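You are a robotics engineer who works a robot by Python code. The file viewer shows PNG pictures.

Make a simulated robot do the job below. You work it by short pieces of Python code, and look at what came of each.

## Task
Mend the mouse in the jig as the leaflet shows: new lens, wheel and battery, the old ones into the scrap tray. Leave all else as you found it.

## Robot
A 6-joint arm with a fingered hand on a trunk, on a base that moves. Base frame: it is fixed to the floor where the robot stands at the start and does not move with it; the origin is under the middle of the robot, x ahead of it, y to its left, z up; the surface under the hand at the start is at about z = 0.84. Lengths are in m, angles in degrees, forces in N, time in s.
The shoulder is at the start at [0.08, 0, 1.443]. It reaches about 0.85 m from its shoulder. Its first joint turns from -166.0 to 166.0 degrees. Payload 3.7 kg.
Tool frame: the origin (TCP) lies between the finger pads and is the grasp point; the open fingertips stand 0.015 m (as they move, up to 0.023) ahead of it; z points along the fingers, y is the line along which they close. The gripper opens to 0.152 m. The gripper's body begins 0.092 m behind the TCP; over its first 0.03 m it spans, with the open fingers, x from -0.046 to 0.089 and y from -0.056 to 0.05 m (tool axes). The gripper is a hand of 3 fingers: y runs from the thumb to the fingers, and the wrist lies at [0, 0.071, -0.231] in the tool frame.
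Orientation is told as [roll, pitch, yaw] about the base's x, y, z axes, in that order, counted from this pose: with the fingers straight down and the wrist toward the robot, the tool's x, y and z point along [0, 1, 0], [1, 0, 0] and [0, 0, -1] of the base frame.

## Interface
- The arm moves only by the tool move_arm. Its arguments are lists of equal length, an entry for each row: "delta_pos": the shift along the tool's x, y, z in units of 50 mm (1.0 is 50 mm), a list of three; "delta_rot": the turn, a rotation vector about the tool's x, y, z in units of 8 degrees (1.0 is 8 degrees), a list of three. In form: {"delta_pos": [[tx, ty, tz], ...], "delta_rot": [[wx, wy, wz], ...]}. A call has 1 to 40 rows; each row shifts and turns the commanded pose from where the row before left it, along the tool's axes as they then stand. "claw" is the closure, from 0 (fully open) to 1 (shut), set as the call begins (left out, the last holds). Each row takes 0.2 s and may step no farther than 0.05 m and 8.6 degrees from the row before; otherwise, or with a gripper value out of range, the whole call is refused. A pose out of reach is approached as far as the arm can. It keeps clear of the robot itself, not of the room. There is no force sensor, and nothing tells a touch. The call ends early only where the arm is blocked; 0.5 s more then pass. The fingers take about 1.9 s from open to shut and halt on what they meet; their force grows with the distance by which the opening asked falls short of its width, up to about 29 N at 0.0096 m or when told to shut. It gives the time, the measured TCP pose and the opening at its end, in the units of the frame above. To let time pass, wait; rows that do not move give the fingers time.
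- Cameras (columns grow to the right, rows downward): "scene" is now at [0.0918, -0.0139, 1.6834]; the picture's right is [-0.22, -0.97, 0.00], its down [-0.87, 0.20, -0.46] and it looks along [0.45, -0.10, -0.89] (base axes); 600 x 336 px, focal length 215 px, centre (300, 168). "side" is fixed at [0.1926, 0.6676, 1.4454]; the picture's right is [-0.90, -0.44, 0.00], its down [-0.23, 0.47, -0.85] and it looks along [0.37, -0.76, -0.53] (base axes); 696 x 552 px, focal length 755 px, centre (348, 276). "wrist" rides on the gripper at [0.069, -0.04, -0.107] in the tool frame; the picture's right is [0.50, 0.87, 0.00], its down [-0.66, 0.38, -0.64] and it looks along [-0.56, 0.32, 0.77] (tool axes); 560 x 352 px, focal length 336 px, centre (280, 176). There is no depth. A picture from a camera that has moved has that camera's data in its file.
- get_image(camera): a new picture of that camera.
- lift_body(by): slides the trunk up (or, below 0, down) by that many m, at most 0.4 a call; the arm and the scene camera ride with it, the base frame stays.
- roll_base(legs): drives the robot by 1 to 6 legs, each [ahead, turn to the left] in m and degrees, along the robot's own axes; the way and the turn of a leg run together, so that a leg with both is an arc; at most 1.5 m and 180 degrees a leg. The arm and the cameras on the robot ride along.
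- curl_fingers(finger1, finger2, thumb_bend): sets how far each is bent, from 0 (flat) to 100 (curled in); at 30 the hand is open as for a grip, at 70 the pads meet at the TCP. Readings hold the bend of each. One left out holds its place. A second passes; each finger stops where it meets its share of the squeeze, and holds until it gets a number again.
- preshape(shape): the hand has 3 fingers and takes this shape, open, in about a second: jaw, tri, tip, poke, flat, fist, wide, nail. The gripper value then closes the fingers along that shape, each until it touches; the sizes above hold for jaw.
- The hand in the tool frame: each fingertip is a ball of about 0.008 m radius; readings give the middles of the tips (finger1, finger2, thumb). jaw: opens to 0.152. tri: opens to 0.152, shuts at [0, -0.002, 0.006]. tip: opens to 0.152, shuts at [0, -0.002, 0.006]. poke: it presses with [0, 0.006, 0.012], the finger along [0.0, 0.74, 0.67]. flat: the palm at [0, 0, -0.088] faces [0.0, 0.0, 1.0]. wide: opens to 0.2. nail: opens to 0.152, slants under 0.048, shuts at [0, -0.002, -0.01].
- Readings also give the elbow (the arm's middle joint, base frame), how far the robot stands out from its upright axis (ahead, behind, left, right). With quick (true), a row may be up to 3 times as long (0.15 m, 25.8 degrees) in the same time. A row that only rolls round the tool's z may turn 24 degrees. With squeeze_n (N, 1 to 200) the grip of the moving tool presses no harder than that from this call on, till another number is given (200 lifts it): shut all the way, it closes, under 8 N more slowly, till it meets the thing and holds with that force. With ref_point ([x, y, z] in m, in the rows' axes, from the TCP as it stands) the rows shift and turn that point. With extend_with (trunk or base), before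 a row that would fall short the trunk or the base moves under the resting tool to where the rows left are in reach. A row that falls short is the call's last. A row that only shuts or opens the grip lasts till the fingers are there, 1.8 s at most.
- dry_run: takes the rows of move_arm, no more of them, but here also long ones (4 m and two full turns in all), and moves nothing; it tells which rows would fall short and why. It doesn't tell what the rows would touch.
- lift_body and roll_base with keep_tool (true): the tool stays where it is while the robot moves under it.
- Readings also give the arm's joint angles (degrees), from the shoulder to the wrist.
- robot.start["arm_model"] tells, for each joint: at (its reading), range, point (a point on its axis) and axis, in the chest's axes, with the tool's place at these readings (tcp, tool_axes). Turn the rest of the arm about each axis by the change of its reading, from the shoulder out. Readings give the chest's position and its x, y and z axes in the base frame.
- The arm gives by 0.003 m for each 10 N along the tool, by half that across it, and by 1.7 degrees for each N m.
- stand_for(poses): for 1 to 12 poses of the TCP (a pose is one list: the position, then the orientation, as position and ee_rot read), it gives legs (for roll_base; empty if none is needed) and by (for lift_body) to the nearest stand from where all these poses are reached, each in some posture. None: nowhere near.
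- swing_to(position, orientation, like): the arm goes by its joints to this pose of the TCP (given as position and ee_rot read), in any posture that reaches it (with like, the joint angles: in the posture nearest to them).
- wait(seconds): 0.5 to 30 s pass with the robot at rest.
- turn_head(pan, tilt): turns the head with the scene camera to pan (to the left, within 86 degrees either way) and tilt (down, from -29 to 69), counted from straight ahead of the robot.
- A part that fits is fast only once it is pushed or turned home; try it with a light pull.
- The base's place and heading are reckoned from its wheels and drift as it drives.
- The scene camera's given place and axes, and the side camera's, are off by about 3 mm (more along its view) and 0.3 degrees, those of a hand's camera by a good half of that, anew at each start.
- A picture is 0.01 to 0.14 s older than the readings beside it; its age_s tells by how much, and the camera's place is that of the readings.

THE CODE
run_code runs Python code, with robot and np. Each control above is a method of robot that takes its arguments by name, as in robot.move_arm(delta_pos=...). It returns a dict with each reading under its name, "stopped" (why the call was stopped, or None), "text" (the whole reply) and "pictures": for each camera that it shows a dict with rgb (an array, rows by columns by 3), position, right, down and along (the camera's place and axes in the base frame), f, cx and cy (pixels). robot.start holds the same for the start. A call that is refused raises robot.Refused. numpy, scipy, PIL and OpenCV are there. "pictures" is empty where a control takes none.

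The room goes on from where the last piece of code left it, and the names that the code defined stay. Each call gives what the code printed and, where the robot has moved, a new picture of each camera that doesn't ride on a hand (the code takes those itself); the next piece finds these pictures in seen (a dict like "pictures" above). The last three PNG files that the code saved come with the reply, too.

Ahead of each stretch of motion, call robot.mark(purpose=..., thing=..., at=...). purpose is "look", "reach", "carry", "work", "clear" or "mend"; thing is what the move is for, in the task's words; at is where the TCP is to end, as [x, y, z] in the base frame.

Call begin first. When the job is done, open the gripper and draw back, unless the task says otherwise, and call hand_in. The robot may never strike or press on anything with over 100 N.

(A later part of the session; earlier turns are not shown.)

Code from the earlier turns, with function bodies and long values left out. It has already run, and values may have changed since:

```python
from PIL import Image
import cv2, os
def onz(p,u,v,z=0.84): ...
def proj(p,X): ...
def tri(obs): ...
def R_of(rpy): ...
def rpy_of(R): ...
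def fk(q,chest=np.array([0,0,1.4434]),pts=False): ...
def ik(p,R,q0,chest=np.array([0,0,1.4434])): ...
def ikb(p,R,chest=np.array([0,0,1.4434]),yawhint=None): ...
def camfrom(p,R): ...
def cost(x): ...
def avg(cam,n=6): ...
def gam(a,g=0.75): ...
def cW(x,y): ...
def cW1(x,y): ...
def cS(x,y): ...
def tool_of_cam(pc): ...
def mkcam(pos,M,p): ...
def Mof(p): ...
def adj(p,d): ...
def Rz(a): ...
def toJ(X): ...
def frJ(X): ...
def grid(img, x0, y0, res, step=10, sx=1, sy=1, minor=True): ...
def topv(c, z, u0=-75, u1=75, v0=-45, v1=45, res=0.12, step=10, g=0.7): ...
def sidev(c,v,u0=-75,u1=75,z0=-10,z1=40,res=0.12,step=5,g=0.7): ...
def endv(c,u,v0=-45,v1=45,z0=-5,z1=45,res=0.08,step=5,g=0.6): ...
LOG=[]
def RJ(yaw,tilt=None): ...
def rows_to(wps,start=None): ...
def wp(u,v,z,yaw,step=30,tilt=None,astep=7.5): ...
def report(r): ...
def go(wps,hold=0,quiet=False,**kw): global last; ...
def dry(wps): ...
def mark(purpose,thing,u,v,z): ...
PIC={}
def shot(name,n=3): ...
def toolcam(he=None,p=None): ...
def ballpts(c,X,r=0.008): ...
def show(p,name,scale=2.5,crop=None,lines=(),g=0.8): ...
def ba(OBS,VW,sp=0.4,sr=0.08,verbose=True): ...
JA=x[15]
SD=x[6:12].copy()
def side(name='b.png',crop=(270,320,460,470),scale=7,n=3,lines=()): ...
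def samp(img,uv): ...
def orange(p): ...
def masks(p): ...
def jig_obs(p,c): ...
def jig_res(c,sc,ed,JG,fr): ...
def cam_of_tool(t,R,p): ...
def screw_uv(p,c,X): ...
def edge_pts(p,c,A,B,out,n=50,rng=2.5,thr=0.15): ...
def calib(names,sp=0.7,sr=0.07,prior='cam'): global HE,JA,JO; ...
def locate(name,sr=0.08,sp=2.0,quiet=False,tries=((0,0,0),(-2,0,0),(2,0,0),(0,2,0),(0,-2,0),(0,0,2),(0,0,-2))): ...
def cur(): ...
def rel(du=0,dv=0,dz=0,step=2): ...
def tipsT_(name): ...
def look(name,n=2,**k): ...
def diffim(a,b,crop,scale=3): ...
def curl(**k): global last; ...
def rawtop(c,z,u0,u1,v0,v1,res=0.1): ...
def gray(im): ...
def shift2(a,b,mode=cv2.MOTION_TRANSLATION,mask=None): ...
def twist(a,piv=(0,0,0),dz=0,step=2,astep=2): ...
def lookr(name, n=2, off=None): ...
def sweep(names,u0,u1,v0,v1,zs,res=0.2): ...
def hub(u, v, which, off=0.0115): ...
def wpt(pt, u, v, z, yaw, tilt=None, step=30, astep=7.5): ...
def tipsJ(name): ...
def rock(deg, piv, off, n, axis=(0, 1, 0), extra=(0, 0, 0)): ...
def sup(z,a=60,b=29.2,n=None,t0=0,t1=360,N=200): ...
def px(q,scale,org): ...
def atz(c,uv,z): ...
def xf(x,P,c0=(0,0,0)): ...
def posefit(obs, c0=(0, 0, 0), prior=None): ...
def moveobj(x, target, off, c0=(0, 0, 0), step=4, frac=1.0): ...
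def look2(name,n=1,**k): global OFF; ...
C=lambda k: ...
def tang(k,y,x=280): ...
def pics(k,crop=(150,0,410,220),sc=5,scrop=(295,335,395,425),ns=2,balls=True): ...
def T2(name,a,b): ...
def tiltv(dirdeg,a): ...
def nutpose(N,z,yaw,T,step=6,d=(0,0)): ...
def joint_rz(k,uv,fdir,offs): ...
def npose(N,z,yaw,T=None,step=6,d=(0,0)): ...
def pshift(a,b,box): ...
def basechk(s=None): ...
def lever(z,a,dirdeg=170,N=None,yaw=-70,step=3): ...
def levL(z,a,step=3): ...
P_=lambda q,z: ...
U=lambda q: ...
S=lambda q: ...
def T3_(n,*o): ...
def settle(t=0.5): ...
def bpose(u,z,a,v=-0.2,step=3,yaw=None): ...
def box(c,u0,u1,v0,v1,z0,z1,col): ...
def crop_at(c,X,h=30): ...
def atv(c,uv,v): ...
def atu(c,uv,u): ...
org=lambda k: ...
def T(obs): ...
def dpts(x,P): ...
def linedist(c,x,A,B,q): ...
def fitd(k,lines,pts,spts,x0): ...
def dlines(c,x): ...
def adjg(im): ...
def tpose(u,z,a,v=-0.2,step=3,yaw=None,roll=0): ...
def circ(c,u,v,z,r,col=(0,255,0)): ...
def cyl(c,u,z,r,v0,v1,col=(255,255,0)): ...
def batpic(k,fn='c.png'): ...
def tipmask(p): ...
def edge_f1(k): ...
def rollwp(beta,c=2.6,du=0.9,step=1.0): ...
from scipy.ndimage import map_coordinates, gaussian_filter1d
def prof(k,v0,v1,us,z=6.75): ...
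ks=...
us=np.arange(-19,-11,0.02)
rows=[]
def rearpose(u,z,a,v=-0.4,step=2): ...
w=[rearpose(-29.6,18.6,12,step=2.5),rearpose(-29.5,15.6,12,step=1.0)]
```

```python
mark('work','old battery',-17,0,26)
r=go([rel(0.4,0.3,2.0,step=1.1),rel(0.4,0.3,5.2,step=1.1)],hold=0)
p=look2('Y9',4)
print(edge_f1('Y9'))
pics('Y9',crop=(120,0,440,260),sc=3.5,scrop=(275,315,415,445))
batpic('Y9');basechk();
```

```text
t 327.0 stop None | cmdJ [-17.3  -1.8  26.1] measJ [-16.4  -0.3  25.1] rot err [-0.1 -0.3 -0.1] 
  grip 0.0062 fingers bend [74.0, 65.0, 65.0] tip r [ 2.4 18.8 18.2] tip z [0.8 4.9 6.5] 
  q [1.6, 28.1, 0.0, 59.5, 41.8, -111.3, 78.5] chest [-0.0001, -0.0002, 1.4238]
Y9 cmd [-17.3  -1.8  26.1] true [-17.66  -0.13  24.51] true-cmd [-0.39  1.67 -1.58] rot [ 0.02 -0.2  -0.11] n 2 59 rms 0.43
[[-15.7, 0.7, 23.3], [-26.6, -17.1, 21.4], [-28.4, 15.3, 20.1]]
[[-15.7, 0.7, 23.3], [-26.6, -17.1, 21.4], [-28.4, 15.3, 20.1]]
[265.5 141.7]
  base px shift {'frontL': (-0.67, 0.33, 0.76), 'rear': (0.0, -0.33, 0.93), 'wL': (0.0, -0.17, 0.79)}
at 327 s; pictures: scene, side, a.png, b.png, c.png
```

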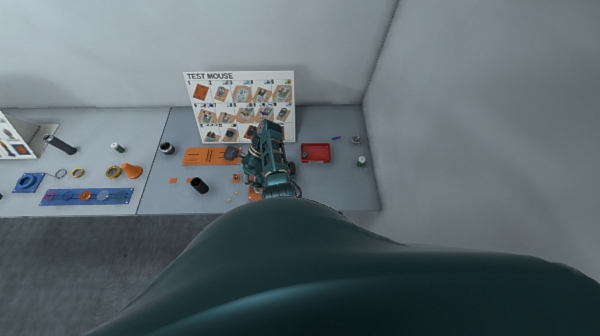

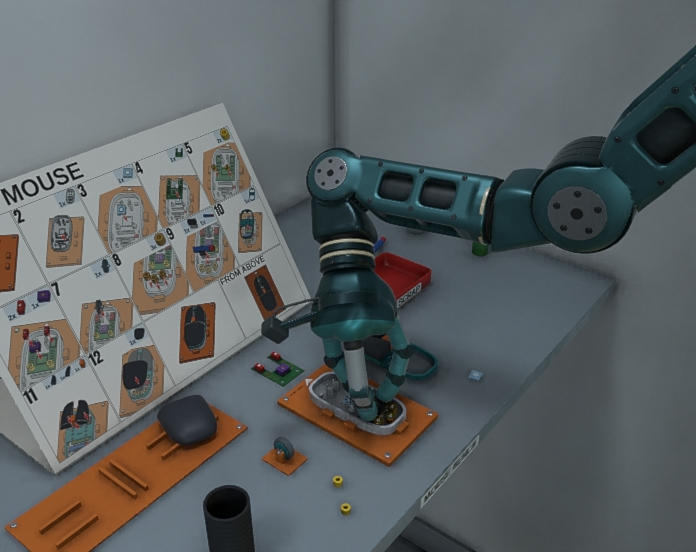

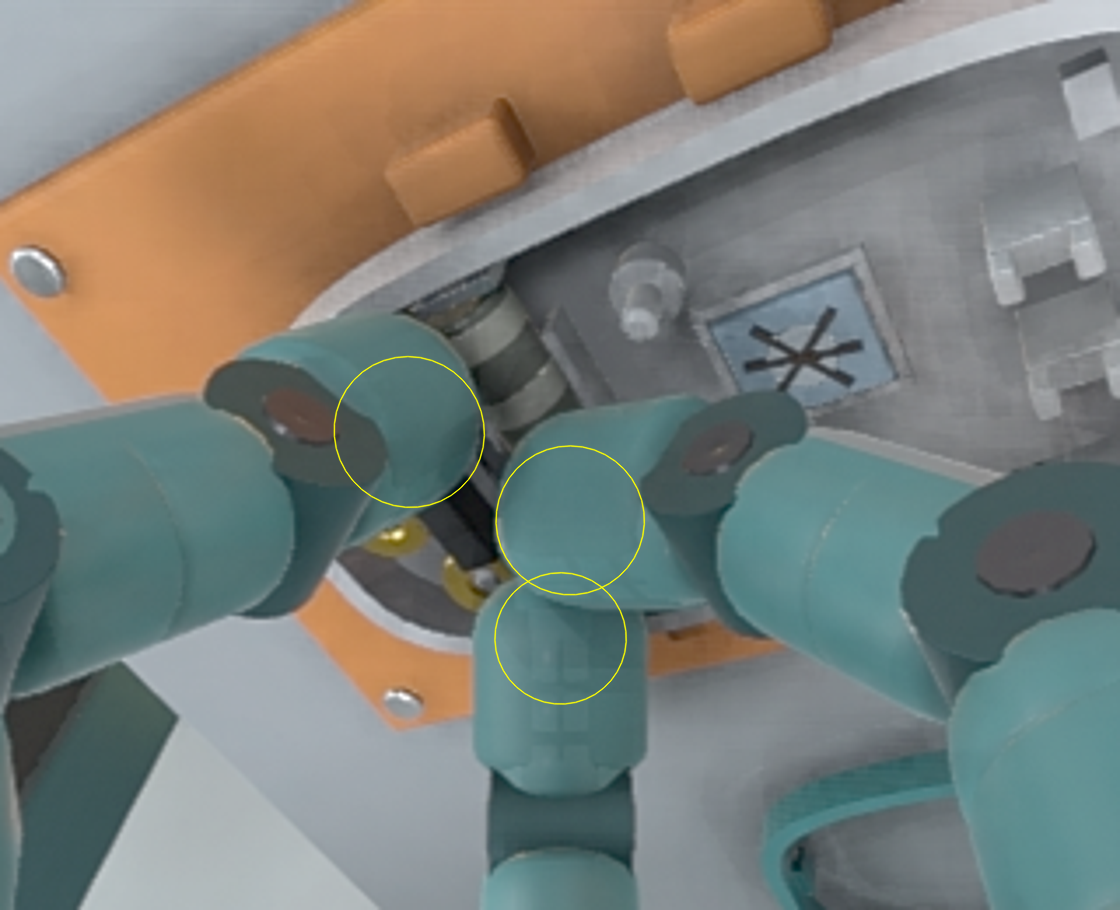

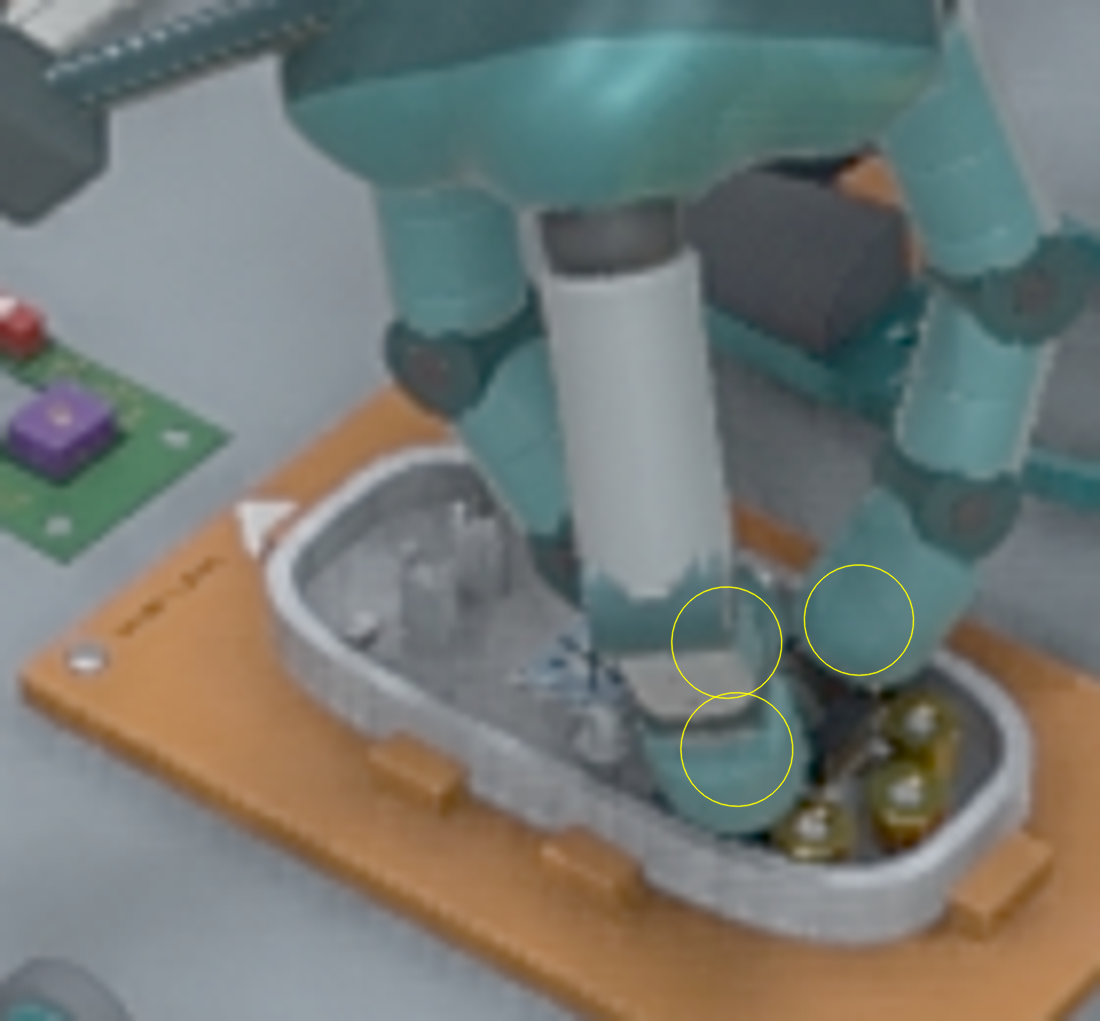

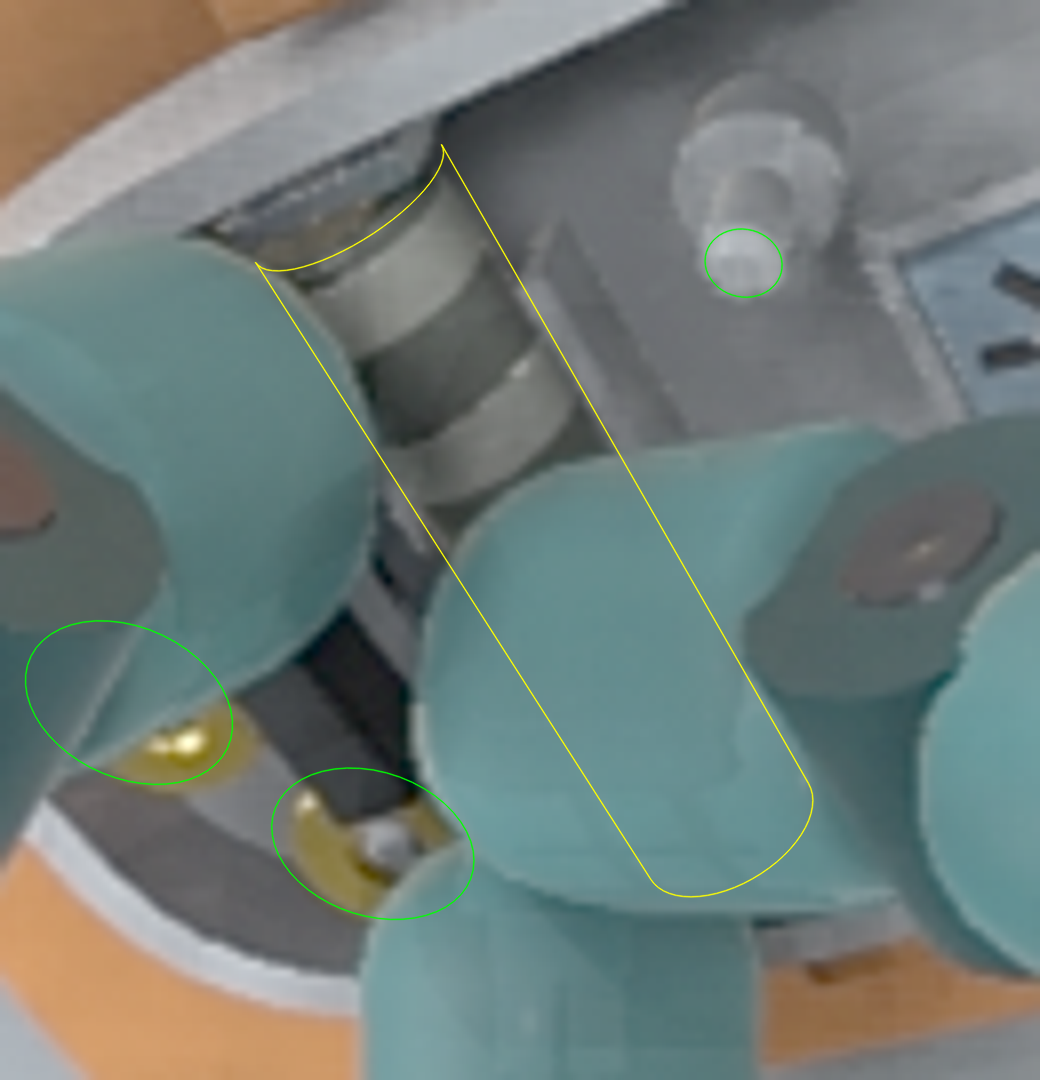

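```python
mark('mend','old battery',-20,0,45)
r=curl(finger1=60,finger2=60,thumb_bend=60)
r=go([wp(-19,-1.8,44,-61,step=10,tilt=tiltv(180,2),astep=5)],hold=1)
p=look2('Z0',8)
PIC['sZ0']=s=adj(avg('side',12),SD)
a=show(s,None,12,(335,375,405,435),(),0.55);b=show(PIC['sU6'],None,12,(335,375,405,435),(),0.55)
Image.fromarray(np.hstack([a,b])).save('a.png')
show(p,'b.png',8,(200,40,340,190),(),0.5)
Image.fromarray(np.hstack([topv(C(k),6.75,-45,-5,-28,28,0.07,5,0.5) for k in ('V0','Z0')])).save('c.png')
```

```text
t 328.3 stop None | cmdJ [-17.3  -1.8  26.1] measJ [-16.5  -0.3  25.1] rot err [-0.1 -0.3 -0.1] 
  grip 0.0206 fingers bend [69.0, 60.0, 60.0] tip r [12.8 26.9 26.9] tip z [2.8 6.2 5.6] 
  q [1.6, 28.1, 0.0, 59.4, 41.8, -111.3, 78.5] chest [-0.0001, -0.0002, 1.4238]
t 329.3 stop None | cmdJ [-19.   -1.8  44. ] measJ [-19.2  -1.4  43.3] rot err [ 0.2 -0.4 -0. ] 
  grip 0.0317 fingers bend [60.0, 60.0, 60.0] tip r [25.9 26.9 26.9] tip z [6.  6.2 5.6] 
  q [0.9, 18.7, 0.0, 81.3, 41.3, -110.4, 83.8] chest [-0.0004, -0.0002, 1.4238]
Z0 cmd [-19.   -1.8  44. ] true [-19.97   0.14  42.69] true-cmd [-0.97  1.94 -1.31] rot [ 0.13 -0.27 -0.07] n 3 89 rms 0.5
[[5.7, -0.2, 35.9], [-34.1, -22.8, 36.9], [-32.4, 24.1, 37.5]]
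[[5.7, -0.2, 35.9], [-34.1, -22.8, 36.9], [-32.4, 24.1, 37.5]]
at 329 s; pictures: scene, side, a.png, b.png, c.png
```

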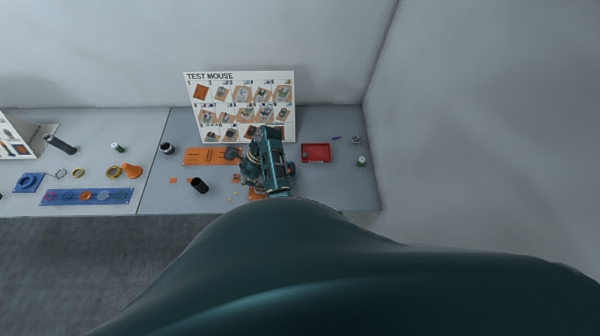

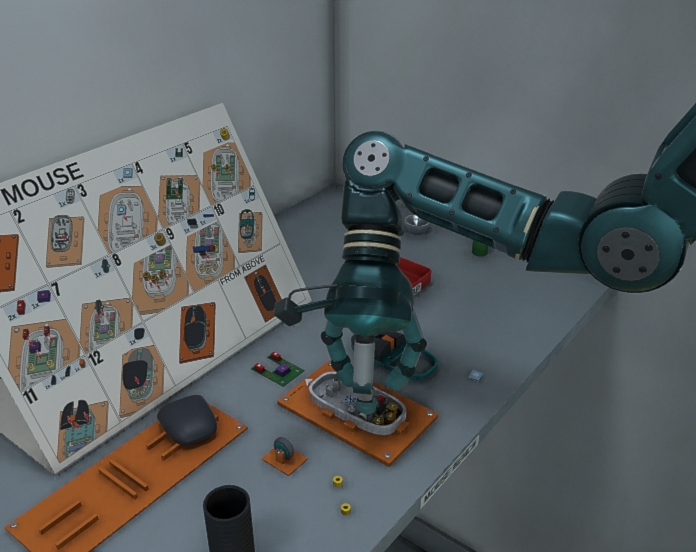

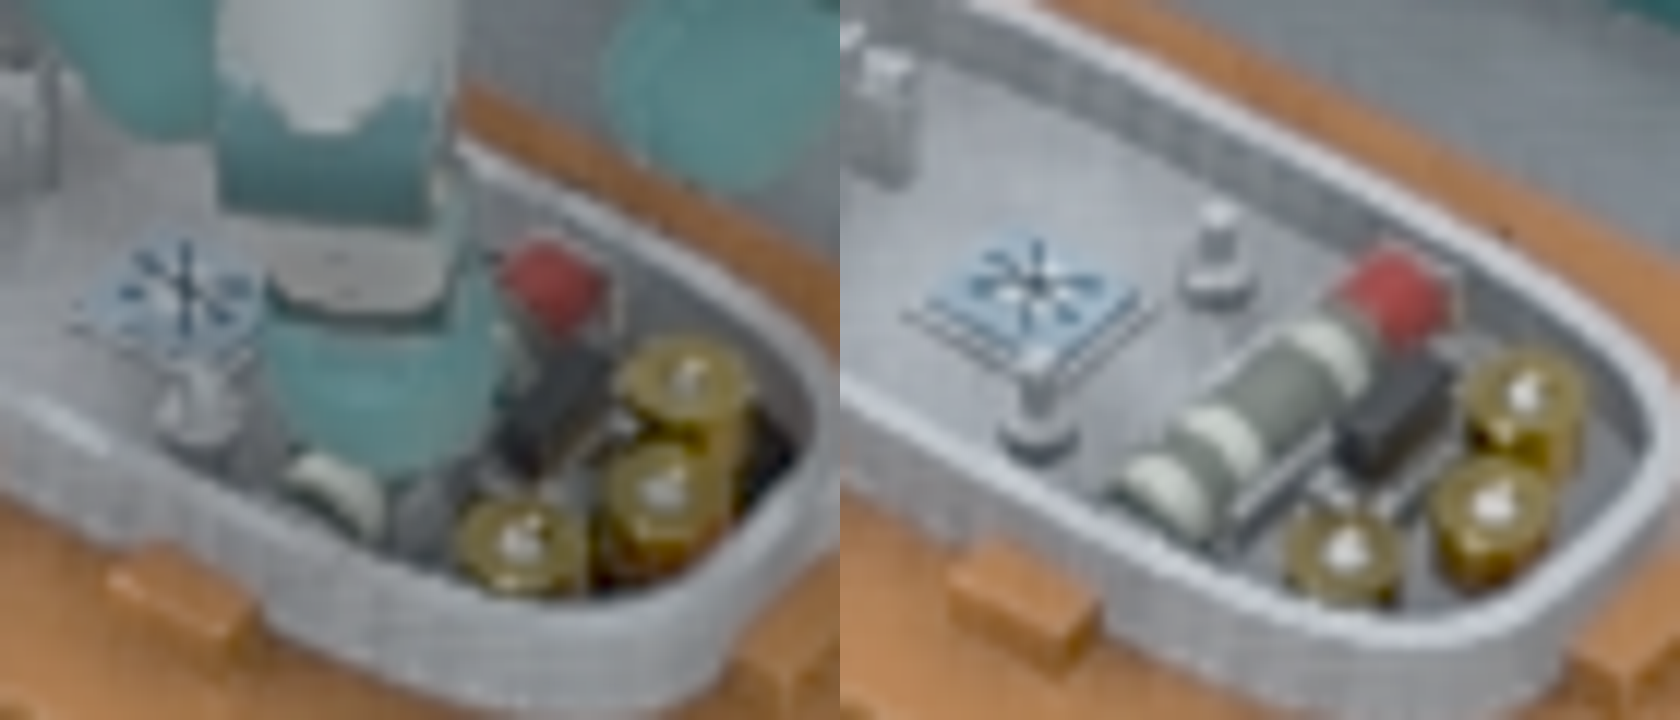

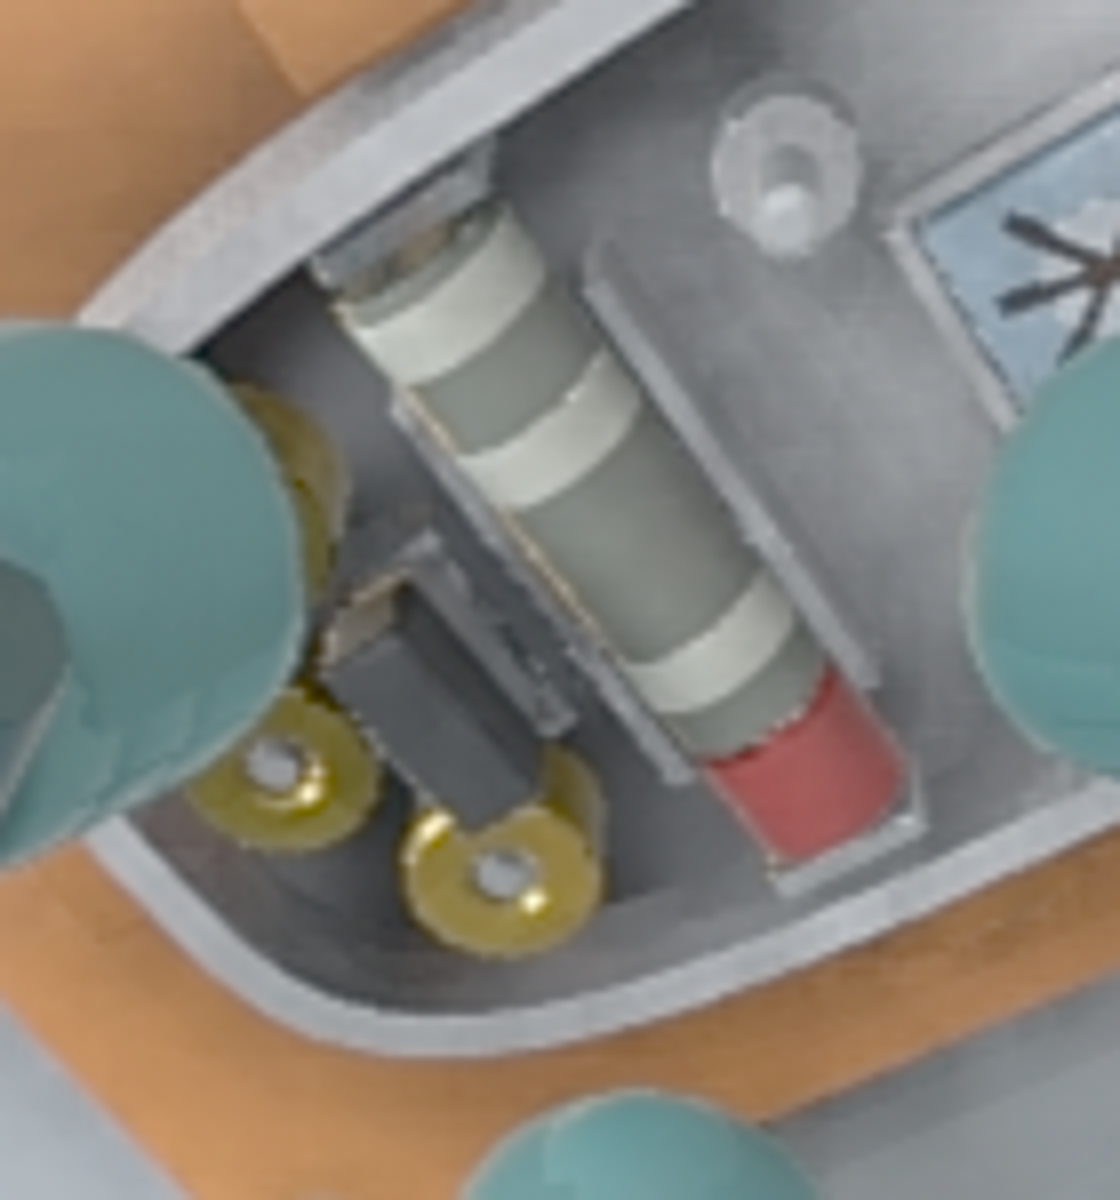

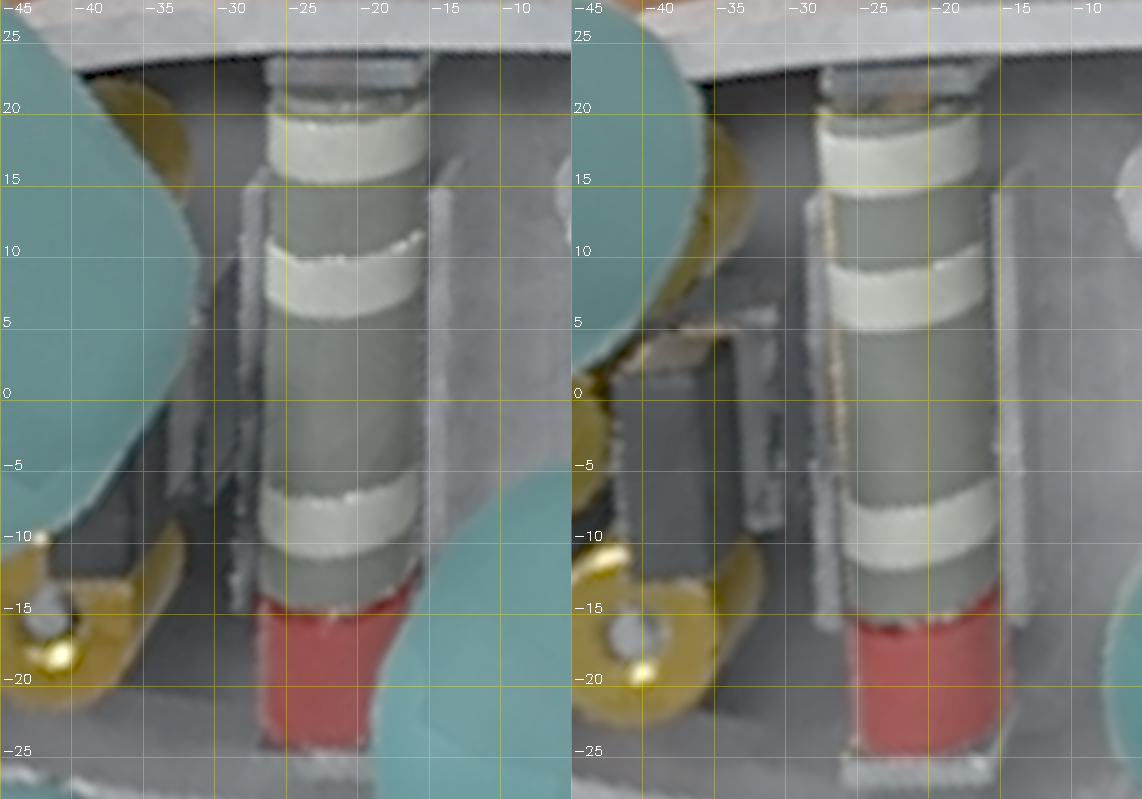

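```python
for k in PIC:
    p=PIC[k]
    if k[0] in 'sc' or 'tool' not in p or 'read' not in p: continue
    if k[0] not in 'IJKLMNOPQRSTU': continue
    r=p['read'];t=toJ(p['tool'][0]);d=t-toJ(p['cmd'][0]);Rj=Rz(JA).T@p['tool'][1]
    yaw=np.degrees(np.arctan2(Rj[1,1],Rj[0,1]))
    print(k,int(r['clock']),r['shape'][:4],'yaw%.0f'%yaw,'zax',Rj[:2,2].round(2),'d',d.round(1),r['bend'],tipsJ(k).round(1).tolist())
```

```text
.9  1.7  1.7] [66.0, 66.0, 66.0] [[35.4, -12.4, 23.6], [11.6, 0.5, 22.0], [36.4, 15.1, 23.7]]
N2 154 fing yaw-120 zax [0.13 0.  ] d [0.5 0.9 3.2] [68.0, 64.0, 68.0] [[36.2, -10.4, 23.9], [10.4, -0.4, 20.9], [34.8, 8.9, 24.7]]
N3 155 fing yaw-119 zax [0.27 0.  ] d [-1.2  3.   4.3] [68.0, 66.0, 68.0] [[34.1, -8.2, 28.6], [12.1, 2.4, 23.1], [29.5, 9.1, 31.2]]
N4 157 fing yaw-119 zax [0.26 0.  ] d [-1.9  1.9  1.5] [67.0, 64.0, 66.0] [[33.8, -11.2, 26.1], [7.7, 0.5, 20.8], [34.0, 14.2, 27.6]]
N5 158 fing yaw-120 zax [0.06 0.  ] d [0.6 0.9 3.5] [68.0, 66.0, 66.0] [[37.7, -11.0, 22.5], [14.3, 0.2, 22.3], [38.1, 13.3, 24.4]]
N6 160 fing yaw-120 zax [0.06 0.  ] d [0.3 0.8 2.9] [68.0, 67.0, 67.0] [[36.0, -10.9, 22.7], [15.3, -1.3, 22.0], [35.7, 9.9, 24.6]]
N7 161 fing yaw-120 zax [0.05 0.  ] d [-0.2 -0.1 -0.3] [69.0, 65.0, 66.0] [[35.8, -11.5, 25.1], [12.9, -1.3, 22.3], [36.4, 10.7, 25.5]]
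N8 162 fing yaw-120 zax [0.05 0.  ] d [-0.3  1.8 -0.6] [67.0, 65.0, 67.0] [[36.4, -9.9, 25.8], [11.2, 1.0, 25.6], [34.8, 10.6, 28.2]]
N9 164 fing yaw-120 zax [0.05 0.  ] d [-0.9  0.9 -1. ] [70.0, 65.0, 67.0] [[33.5, -6.1, 38.5], [11.9, -0.5, 37.8], [36.7, 11.7, 38.8]]
O0 166 nail yaw-90 zax [0. 0.] d [-0.8  1.8 -1.4] [72.0, 71.0, 55.0] [[48.8, -9.6, 53.5], [19.7, -10.4, 52.8], [35.5, 19.5, 53.0]]
O1 171 tip yaw-90 zax [0. 0.] d [-1.2  1.1 -0.4] [65.0, 65.0, 64.0] [[51.1, -12.0, 34.0], [19.0, -11.9, 33.8], [33.9, 16.0, 34.9]]
O2 174 tip yaw-90 zax [0. 0.] d [-1.6  1.  -0.6] [69.0, 69.0, 67.0] [[43.1, -7.6, 24.4], [24.8, -9.4, 24.3], [33.9, 10.1, 23.5]]
O3 175 tip yaw-90 zax [0. 0.] d [-1.3  1.2 -0.9] [69.0, 69.0, 67.0] [[43.4, -7.4, 48.0], [25.1, -9.1, 48.0], [34.2, 10.3, 47.2]]
P0 178 tip yaw-90 zax [0. 0.] d [-0.2  0.8  0.3] [69.0, 69.0, 67.0] [[126.4, -211.9, 31.0], [108.1, -213.6, 31.0], [117.3, -194.2, 30.2]]
P1 181 tip yaw-90 zax [0. 0.] d [-0.   1.2 -0.6] [62.0, 62.0, 62.0] [[138.0, -218.1, 41.7], [98.2, -219.3, 41.0], [119.0, -182.7, 41.3]]
Q0 184 tip yaw-80 zax [-0.12 -0.1 ] d [-1.   0.7 -0.7] [66.0, 66.0, 66.0] [[11.7, -20.3, 28.6], [-13.2, -23.2, 31.2], [-4.4, 1.1, 28.4]]
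Q1 185 tip yaw-80 zax [-0.11 -0.1 ] d [-1.4  0.6 -0.2] [67.0, 66.0, 66.0] [[11.7, -19.4, 16.2], [-13.8, -23.2, 19.1], [-5.8, -0.0, 16.1]]
Q2 187 tip yaw-80 zax [-0.12 -0.1 ] d [-1.7  0.5  1.9] [71.0, 71.0, 69.0] [[5.2, -17.1, 17.7], [-7.8, -18.8, 19.5], [-4.7, -4.9, 16.8]]
Q3 188 tip yaw-80 zax [-0.12 -0.1 ] d [-1.7  0.5 -1.4] [71.0, 71.0, 69.0] [[4.1, -16.9, 19.9], [-7.8, -18.8, 21.2], [-3.5, -8.5, 21.5]]
Q4 189 tip yaw-80 zax [-0.12 -0.1 ] d [-0.8  0.4 -1. ] [71.0, 71.0, 70.0] [[5.3, -17.9, 26.5], [-7.6, -19.0, 28.1], [-2.2, -8.2, 26.6]]
Q5 191 tip yaw-69 zax [-0.13 -0.16] d [-1.4  0.9  1.4] [67.0, 67.0, 67.0] [[13.4, -16.3, 15.7], [-10.6, -23.9, 20.1], [-7.0, -0.8, 15.4]]
Q6 192 tip yaw-69 zax [-0.13 -0.16] d [-1.5  0.2  1.3] [70.0, 71.0, 68.0] [[6.7, -15.7, 17.4], [-7.0, -19.5, 20.1], [-5.6, -4.5, 16.9]]
Q7 193 tip yaw-69 zax [-0.13 -0.16] d [-1.2  0.5  0.1] [70.0, 70.0, 68.0] [[7.0, -15.4, 18.0], [-6.8, -19.2, 20.7], [-5.3, -3.5, 18.0]]
Q8 194 tip yaw-69 zax [-0.13 -0.16] d [-1.7  0.4 -0.4] [69.0, 69.0, 68.0] [[9.2, -17.0, 19.3], [-8.9, -21.4, 23.2], [-6.9, -2.6, 18.2]]
R0 200 nail yaw-70 zax [-0. -0.] d [-1.5  0.2 -0.5] [71.0, 71.0, 57.0] [[16.5, -20.0, 29.5], [-12.1, -29.7, 30.3], [-7.6, -0.1, 29.1]]
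R1 201 nail yaw-70 zax [ 0. -0.] d [-1.6  0.5 -1.3] [71.0, 71.0, 57.0] [[15.1, -17.4, 20.6], [-13.5, -27.1, 21.4], [-9.0, 2.5, 20.2]]
R2 202 nail yaw-70 zax [ 0. -0.] d [-1.5  0.5 -0.5] [71.0, 71.0, 57.0] [[15.2, -17.4, 19.4], [-13.4, -27.1, 20.2], [-8.9, 2.5, 19.0]]
R3 202 nail yaw-70 zax [ 0. -0.] d [-1.6  0.6 -0.1] [71.0, 71.0, 57.0] [[15.1, -17.4, 18.3], [-13.5, -27.1, 19.1], [-9.0, 2.5, 17.9]]
R4 204 nail yaw-70 zax [ 0. -0.] d [-1.5  0.2 -0.3] [74.0, 74.0, 61.0] [[8.1, -15.4, 19.2], [-10.3, -23.4, 18.6], [-6.4, -4.1, 18.7]]
R5 204 nail yaw-70 zax [ 0. -0.] d [-1.4  0.4 -1. ] [74.0, 74.0, 61.0] [[8.1, -15.2, 22.0], [-9.0, -21.5, 21.9], [-6.4, -3.9, 21.5]]
R6 205 nail yaw-70 zax [-0.06  0.01] d [-1.5  0.3  1. ] [74.0, 74.0, 61.0] [[8.7, -15.4, 18.6], [-8.4, -21.7, 19.5], [-5.8, -4.1, 19.2]]
R7 206 nail yaw-70 zax [-0.12  0.02] d [-1.1  0.3  2.7] [75.0, 73.0, 61.0] [[8.3, -16.1, 18.9], [-8.0, -24.5, 18.9], [-4.8, -4.3, 20.2]]
R8 213 nail yaw-71 zax [-0.18  0.04] d [-0.6 -0.3  5.2] [75.0, 74.0, 61.0] [[9.2, -15.9, 19.3], [-7.1, -25.1, 20.6], [-3.7, -4.9, 21.9]]
R9 217 nail yaw-70 zax [-0.05  0.01] d [-2.2 -0.2 -0.1] [74.0, 74.0, 92.0] [[7.7, -16.5, 23.6], [-9.5, -22.5, 24.8], [-6.4, -5.1, 26.9]]
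S0 219 nail yaw-70 zax [-0.03  0.01] d [-3.9 -1.9 -2.2] [74.0, 74.0, 92.0] [[-43.2, 96.5, 8.7], [-60.5, 90.5, 9.6], [-57.4, 107.9, 11.7]]
S1 220 nail yaw-70 zax [-0.03  0.01] d [-1.8  0.4  0.2] [74.0, 74.0, 92.0] [[-42.1, 98.9, 1.8], [-58.4, 92.8, 1.7], [-55.3, 110.1, 3.8]]
S2 222 nail yaw-70 zax [-0.03  0.01] d [-1.9  1.  -0.2] [71.0, 71.0, 57.0] [[-34.6, 97.1, 1.6], [-61.9, 87.5, 1.6], [-56.9, 117.3, 1.3]]
S3 224 nail yaw-53 zax [-0.    0.01] d [-0.9  0.4 -0.6] [71.0, 71.0, 57.0] [[14.8, 15.3, 29.5], [-9.7, -3.5, 28.9], [-12.3, 28.0, 28.5]]
S4 225 nail yaw-53 zax [-0.    0.01] d [-1.6  0.2 -0.7] [71.0, 71.0, 57.0] [[14.0, 15.4, 19.1], [-10.5, -3.4, 18.4], [-13.2, 28.1, 18.1]]
S5 226 nail yaw-53 zax [-0.    0.01] d [-1.6  0.2 -0.1] [74.0, 74.0, 90.0] [[6.5, 15.7, 19.3], [-7.8, 3.4, 18.5], [-9.5, 22.3, 18.8]]
S6 228 nail yaw-54 zax [-0.19 -0.02] d [0.  0.6 5.8] [75.0, 73.0, 90.0] [[9.6, 16.7, 20.2], [-4.3, 4.0, 22.2], [-6.0, 22.8, 21.7]]
S7 230 nail yaw-53 zax [-0.02 -0.  ] d [-1.3 -0.  -0.5] [73.0, 74.0, 91.0] [[7.6, 14.9, 28.6], [-7.2, 4.4, 30.6], [-8.6, 20.6, 29.4]]
S8 232 nail yaw-60 zax [0. 0.] d [-2.   0.3 -1.7] [74.0, 75.0, 88.0] [[-72.4, 127.4, 4.1], [-86.0, 119.4, 5.1], [-85.3, 132.6, 4.6]]
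S9 233 nail yaw-60 zax [0. 0.] d [-1.   1.  -0.3] [74.0, 75.0, 88.0] [[-71.5, 128.0, 0.2], [-85.0, 120.1, 1.2], [-84.3, 133.2, 0.7]]
T0 235 nail yaw-53 zax [-0.  0.] d [-1.   0.4 -0.3] [71.0, 71.0, 57.0] [[15.6, 17.1, 29.7], [-9.4, -1.6, 30.1], [-13.5, 28.7, 30.5]]
T1 236 nail yaw-53 zax [-0.  0.] d [-1.3  0.8 -0.8] [71.0, 71.0, 57.0] [[15.5, 17.2, 17.6], [-9.5, -1.4, 18.0], [-13.6, 28.8, 18.4]]
T2 238 nail yaw-53 zax [-0.  0.] d [-1.5  0.7 -0.8] [74.0, 73.0, 90.0] [[7.1, 15.7, 26.1], [-7.2, 3.6, 24.8], [-8.3, 21.9, 26.0]]
T3 239 nail yaw-53 zax [-0.  0.] d [-1.2  0.8  0.1] [74.0, 74.0, 90.0] [[7.3, 15.8, 19.4], [-6.4, 3.9, 18.7], [-8.0, 22.0, 19.3]]
T4 241 nail yaw-53 zax [-0.19 -0.02] d [-0.8  0.9  5.3] [74.0, 74.0, 90.0] [[9.7, 15.7, 20.0], [-3.9, 3.9, 22.2], [-6.7, 22.5, 22.7]]
T5 246 nail yaw-53 zax [-0.02 -0.  ] d [-1.4  0.4  0.3] [74.0, 74.0, 90.0] [[7.5, 15.0, 28.7], [-6.2, 3.1, 28.3], [-8.5, 20.4, 29.3]]
T6 248 nail yaw-70 zax [ 0. -0.] d [-0.7  1.7 -0.5] [74.0, 74.0, 90.0] [[-70.8, 126.0, 7.0], [-87.4, 118.6, 6.4], [-84.6, 135.8, 7.4]]
T7 251 nail yaw-70 zax [ 0. -0.] d [-1.1  0.6  0.1] [71.0, 71.0, 57.0] [[-64.3, 123.9, 1.2], [-92.7, 113.0, 1.6], [-87.5, 143.4, 1.8]]
U0 253 nail yaw-120 zax [0. 0.] d [-0.5  0.5  0. ] [70.0, 70.0, 56.0] [[21.6, -17.5, 34.6], [-8.3, -0.8, 35.3], [21.9, 17.0, 34.3]]
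U1 255 nail yaw-121 zax [0. 0.] d [ 0.   1.4 -0.7] [70.0, 70.0, 56.0] [[22.9, -16.1, 19.4], [-6.8, 1.1, 20.1], [23.7, 18.4, 19.1]]
U2 256 nail yaw-121 zax [0. 0.] d [-0.1  1.2 -0.2] [73.0, 72.0, 60.0] [[19.9, -10.8, 19.1], [-1.9, 0.3, 19.4], [19.5, 11.5, 20.0]]
U3 257 nail yaw-121 zax [0. 0.] d [-0.4  1.2 -0.4] [73.0, 72.0, 60.0] [[19.5, -10.2, 22.7], [-2.1, 0.2, 22.7], [19.2, 11.4, 23.3]]
U4 258 nail yaw-121 zax [0. 0.] d [-0.9  1.3 -0.7] [73.0, 72.0, 60.0] [[18.9, -10.1, 37.4], [-2.1, 0.1, 37.4], [18.7, 11.5, 38.0]]
U5 260 nail yaw-121 zax [0. 0.] d [-1.3  1.6 -0.3] [73.0, 72.0, 60.0] [[125.9, -9.4, 9.2], [104.9, 0.8, 9.2], [125.6, 12.2, 9.9]]
U6 261 nail yaw-121 zax [0. 0.] d [-1.8  1.6  0.4] [73.0, 72.0, 60.0] [[125.4, -9.4, 4.5], [104.4, 0.8, 4.5], [125.1, 12.2, 5.1]]
U7 262 nail yaw-121 zax [0. 0.] d [-1.9  1.5 -0.4] [70.0, 70.0, 56.0] [[128.0, -16.1, 4.2], [99.6, 1.9, 3.3], [128.9, 18.9, 4.2]]
at 329 s; pictures: none, as the robot has not moved
```

```python
for p_,R_,r in LOG:
    if 264<r['clock']<287 or 199<r['clock']<205 or 224<r['clock']<227:
        f=np.array(r['fingertips'])*1e3
        print(r['clock'],'cmd',toJ(p_).round(1),'pitch %.1f'%-np.degrees(np.arcsin((Rz(JA).T@R_[:,2])[0])),'meas-cmd',(toJ(r['position'])-toJ(p_)).round(1),r['grip_width'],r['bend'],'r',np.hypot(f[:,0],f[:,1]).round(1),'z',f[:,2].round(1))
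ims=[show(PIC[k],None,4,(200,70,360,230),(),0.5) for k in ('V2','V5','V6','V9')]
for im,k in zip(ims,('V2','V5','V6','V9')): cv2.putText(im,k,(5,30),0,0.9,(255,255,0),2)
Image.fromarray(np.vstack([np.hstack(ims[:2]),np.hstack(ims[2:])])).save('a.png')
ims=[show(PIC[k],None,5,(215,95,345,215),(),0.5) for k in ('R4','T3','Q6','U2')]
for im,k in zip(ims,('R4','T3','Q6','U2')): cv2.putText(im,k,(5,30),0,0.9,(255,255,0),2)
Image.fromarray(np.vstack([np.hstack(ims[:2]),np.hstack(ims[2:])])).save('b.png')
```

```text
200.6 cmd [  0.5 -16.9  20.6] pitch -0.0 meas-cmd [-0.7 -0.3 -0.4] 0.0181 [71.0, 71.0, 57.0] r [17.9 17.1 17.8] z [ -9.4 -10.2  -9. ]
201.8 cmd [ -0.9 -14.6  12.5] pitch -0.0 meas-cmd [ 0.2  0.5 -0.2] 0.0181 [71.0, 71.0, 57.0] r [17.9 17.1 17.8] z [ -9.4 -10.2  -9. ]
202.3 cmd [ -0.9 -14.6  10.5] pitch -0.0 meas-cmd [-1.1  0.9 -0.7] 0.0181 [71.0, 71.0, 57.0] r [17.9 17.1 17.8] z [ -9.4 -10.2  -9. ]
202.9 cmd [ -0.9 -14.6   9. ] pitch -0.0 meas-cmd [0.4 0.4 1.3] 0.0181 [71.0, 71.0, 57.0] r [17.9 17.1 17.8] z [ -9.4 -10.2  -9. ]
204.3 cmd [ -0.9 -14.6   9. ] pitch -0.0 meas-cmd [ 0.5 -0.   1. ] 0.0047 [74.0, 74.0, 61.0] r [10.5 12.  11.1] z [-10.5  -9.9 -10. ]
204.8 cmd [ -0.9 -14.6  12.5] pitch -0.0 meas-cmd [-0.5  0.1 -0.1] 0.0043 [74.0, 74.0, 61.0] r [10.5  9.8 11.1] z [-10.5 -10.4 -10. ]
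224.1 cmd [-1.6 13.7 19.5] pitch -0.0 meas-cmd [-0.1  0.6  0.9] 0.0187 [71.0, 71.0, 57.0] r [17.4 18.9 17.1] z [-10.7 -10.1  -9.5]
225.2 cmd [-1.8 14.   9.1] pitch -0.0 meas-cmd [ 0.8 -0.5  0.5] 0.0187 [71.0, 71.0, 57.0] r [17.4 18.9 17.1] z [-10.7 -10.1  -9.5]
226.5 cmd [-1.8 14.   9.1] pitch -0.0 meas-cmd [-0.5  0.8  1.2] 0.0037 [74.0, 74.0, 90.0] r [10.  11.6 10.2] z [-10.3  -9.5  -9.7]
265.6 cmd [-20.5  -0.3  25.5] pitch -0.0 meas-cmd [-0.1 -0.6 -0.5] 0.0224 [70.0, 70.0, 56.0] r [19.6 19.5 20. ] z [-10.1  -9.1  -9.9]
267.1 cmd [-20.9  -0.2   8.5] pitch -0.0 meas-cmd [-1.6 -0.   0.2] 0.0286 [68.0, 68.0, 54.0] r [23.5 23.5 21.7] z [-10.1  -9.6 -10. ]
267.5 cmd [-20.2   0.1   7.5] pitch -0.0 meas-cmd [-1.4 -0.4  1.2] 0.0286 [68.0, 68.0, 54.0] r [23.5 23.5 21.7] z [-10.1  -9.6 -10. ]
269.0 cmd [-20.2   0.1   7.5] pitch -0.0 meas-cmd [-1.3 -0.5  1.1] 0.0132 [75.0, 71.0, 58.0] r [ 9.  17.5 16.1] z [-10.   -9.4 -10.9]
270.1 cmd [-20.2   0.1   7.5] pitch -0.0 meas-cmd [-0.7 -0.5  2.4] 0.0001 [75.0, 74.0, 88.0] r [ 5.7 10.3  8.2] z [-8.6 -8.7 -8.7]
271.2 cmd [-20.1  -0.2  11.7] pitch 2.0 meas-cmd [-0.8 -0.6 -0.8] 0.0248 [70.0, 69.0, 55.0] r [20.9 19.8 20.9] z [-10.1 -10.1 -10.5]
272.5 cmd [-21.5  -0.2   6. ] pitch 10.0 meas-cmd [-0.5 -1.  -0.4] 0.0253 [70.0, 69.0, 55.0] r [20.9 21.3 20.9] z [-10.1 -10.3 -10.5]
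273.3 cmd [-20.9   0.1   5.6] pitch 7.5 meas-cmd [-0.9 -1.4  0.1] 0.0251 [69.0, 69.0, 55.0] r [21.2 21.3 20.9] z [ -8.8 -10.3 -10.5]
274.9 cmd [-20.9   0.1   5.6] pitch 7.5 meas-cmd [-1.8 -0.4  0.2] 0.0145 [73.0, 71.0, 58.0] r [13.3 16.2 16.2] z [-10.1  -9.1  -9.6]
275.8 cmd [-20.9   0.1   5.6] pitch 7.5 meas-cmd [-1.7 -0.2  0.1] 0.0152 [73.0, 72.0, 58.0] r [14.4 15.8 16.9] z [-12.1  -9.7 -10.6]
276.8 cmd [-18.9   0.4   5.2] pitch 7.5 meas-cmd [-3.7 -0.5 -0. ] 0.0153 [73.0, 72.0, 58.0] r [14.4 15.8 16.9] z [-12.1  -9.7 -10.6]
277.4 cmd [-21.9   0.1   5.8] pitch 7.5 meas-cmd [-0.7 -0.2 -0.3] 0.0149 [73.0, 72.0, 58.0] r [13.8 16.3 16.9] z [-10.5  -8.6 -10.6]
278.4 cmd [-20.    0.    8.5] pitch 0.5 meas-cmd [-1.2 -0.1  1.2] 0.0248 [70.0, 69.0, 55.0] r [20.2 20.5 21.2] z [ -9.7 -10.  -10.1]
279.7 cmd [-20.    0.    8.5] pitch 0.5 meas-cmd [-1.1 -0.2  1.1] 0.0116 [75.0, 71.0, 57.0] r [ 6.6 16.  16.9] z [-10.3 -10.3 -10.4]
280.4 cmd [-20.    0.    8.5] pitch 0.5 meas-cmd [-1.  -0.2  1.1] 0.0072 [77.0, 73.0, 59.0] r [ 4.3 12.9 13.2] z [-12.2 -10.4 -10.9]
281.5 cmd [-20.2  -0.2   9.7] pitch 2.0 meas-cmd [-0.9  0.4  0.7] 0.0242 [69.0, 70.0, 55.0] r [21.  21.  20.4] z [-10.7  -9.7  -9.6]
282.6 cmd [-21.6   0.2   5.5] pitch 7.5 meas-cmd [ 0.4 -0.   0.7] 0.0243 [69.0, 70.0, 56.0] r [21.  21.  20.4] z [-10.7  -9.7  -9.6]
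283.8 cmd [-21.6   0.2   5.5] pitch 7.5 meas-cmd [-1.5 -0.7  0.8] 0.0152 [72.0, 72.0, 58.0] r [16.5 16.4 15.9] z [-9.5 -9.8 -9.9]
284.4 cmd [-21.6   0.2   5.5] pitch 7.5 meas-cmd [-1.5 -0.7  0.8] 0.0152 [72.0, 72.0, 58.0] r [16.5 16.4 15.9] z [-9.5 -9.8 -9.9]
285.1 cmd [-21.5   0.2   5.9] pitch 4.5 meas-cmd [-1.4 -0.9  0.9] 0.0146 [74.0, 72.0, 58.0] r [11.6 16.4 15.9] z [-13.1  -9.8  -9.9]
285.6 cmd [-21.5   0.2   5.9] pitch 4.5 meas-cmd [-0.7  1.2  0.3] 0.0142 [74.0, 72.0, 58.0] r [11.6 16.4 15.9] z [-11.9  -9.8  -9.9]
at 329 s; pictures: a.png, b.png
```

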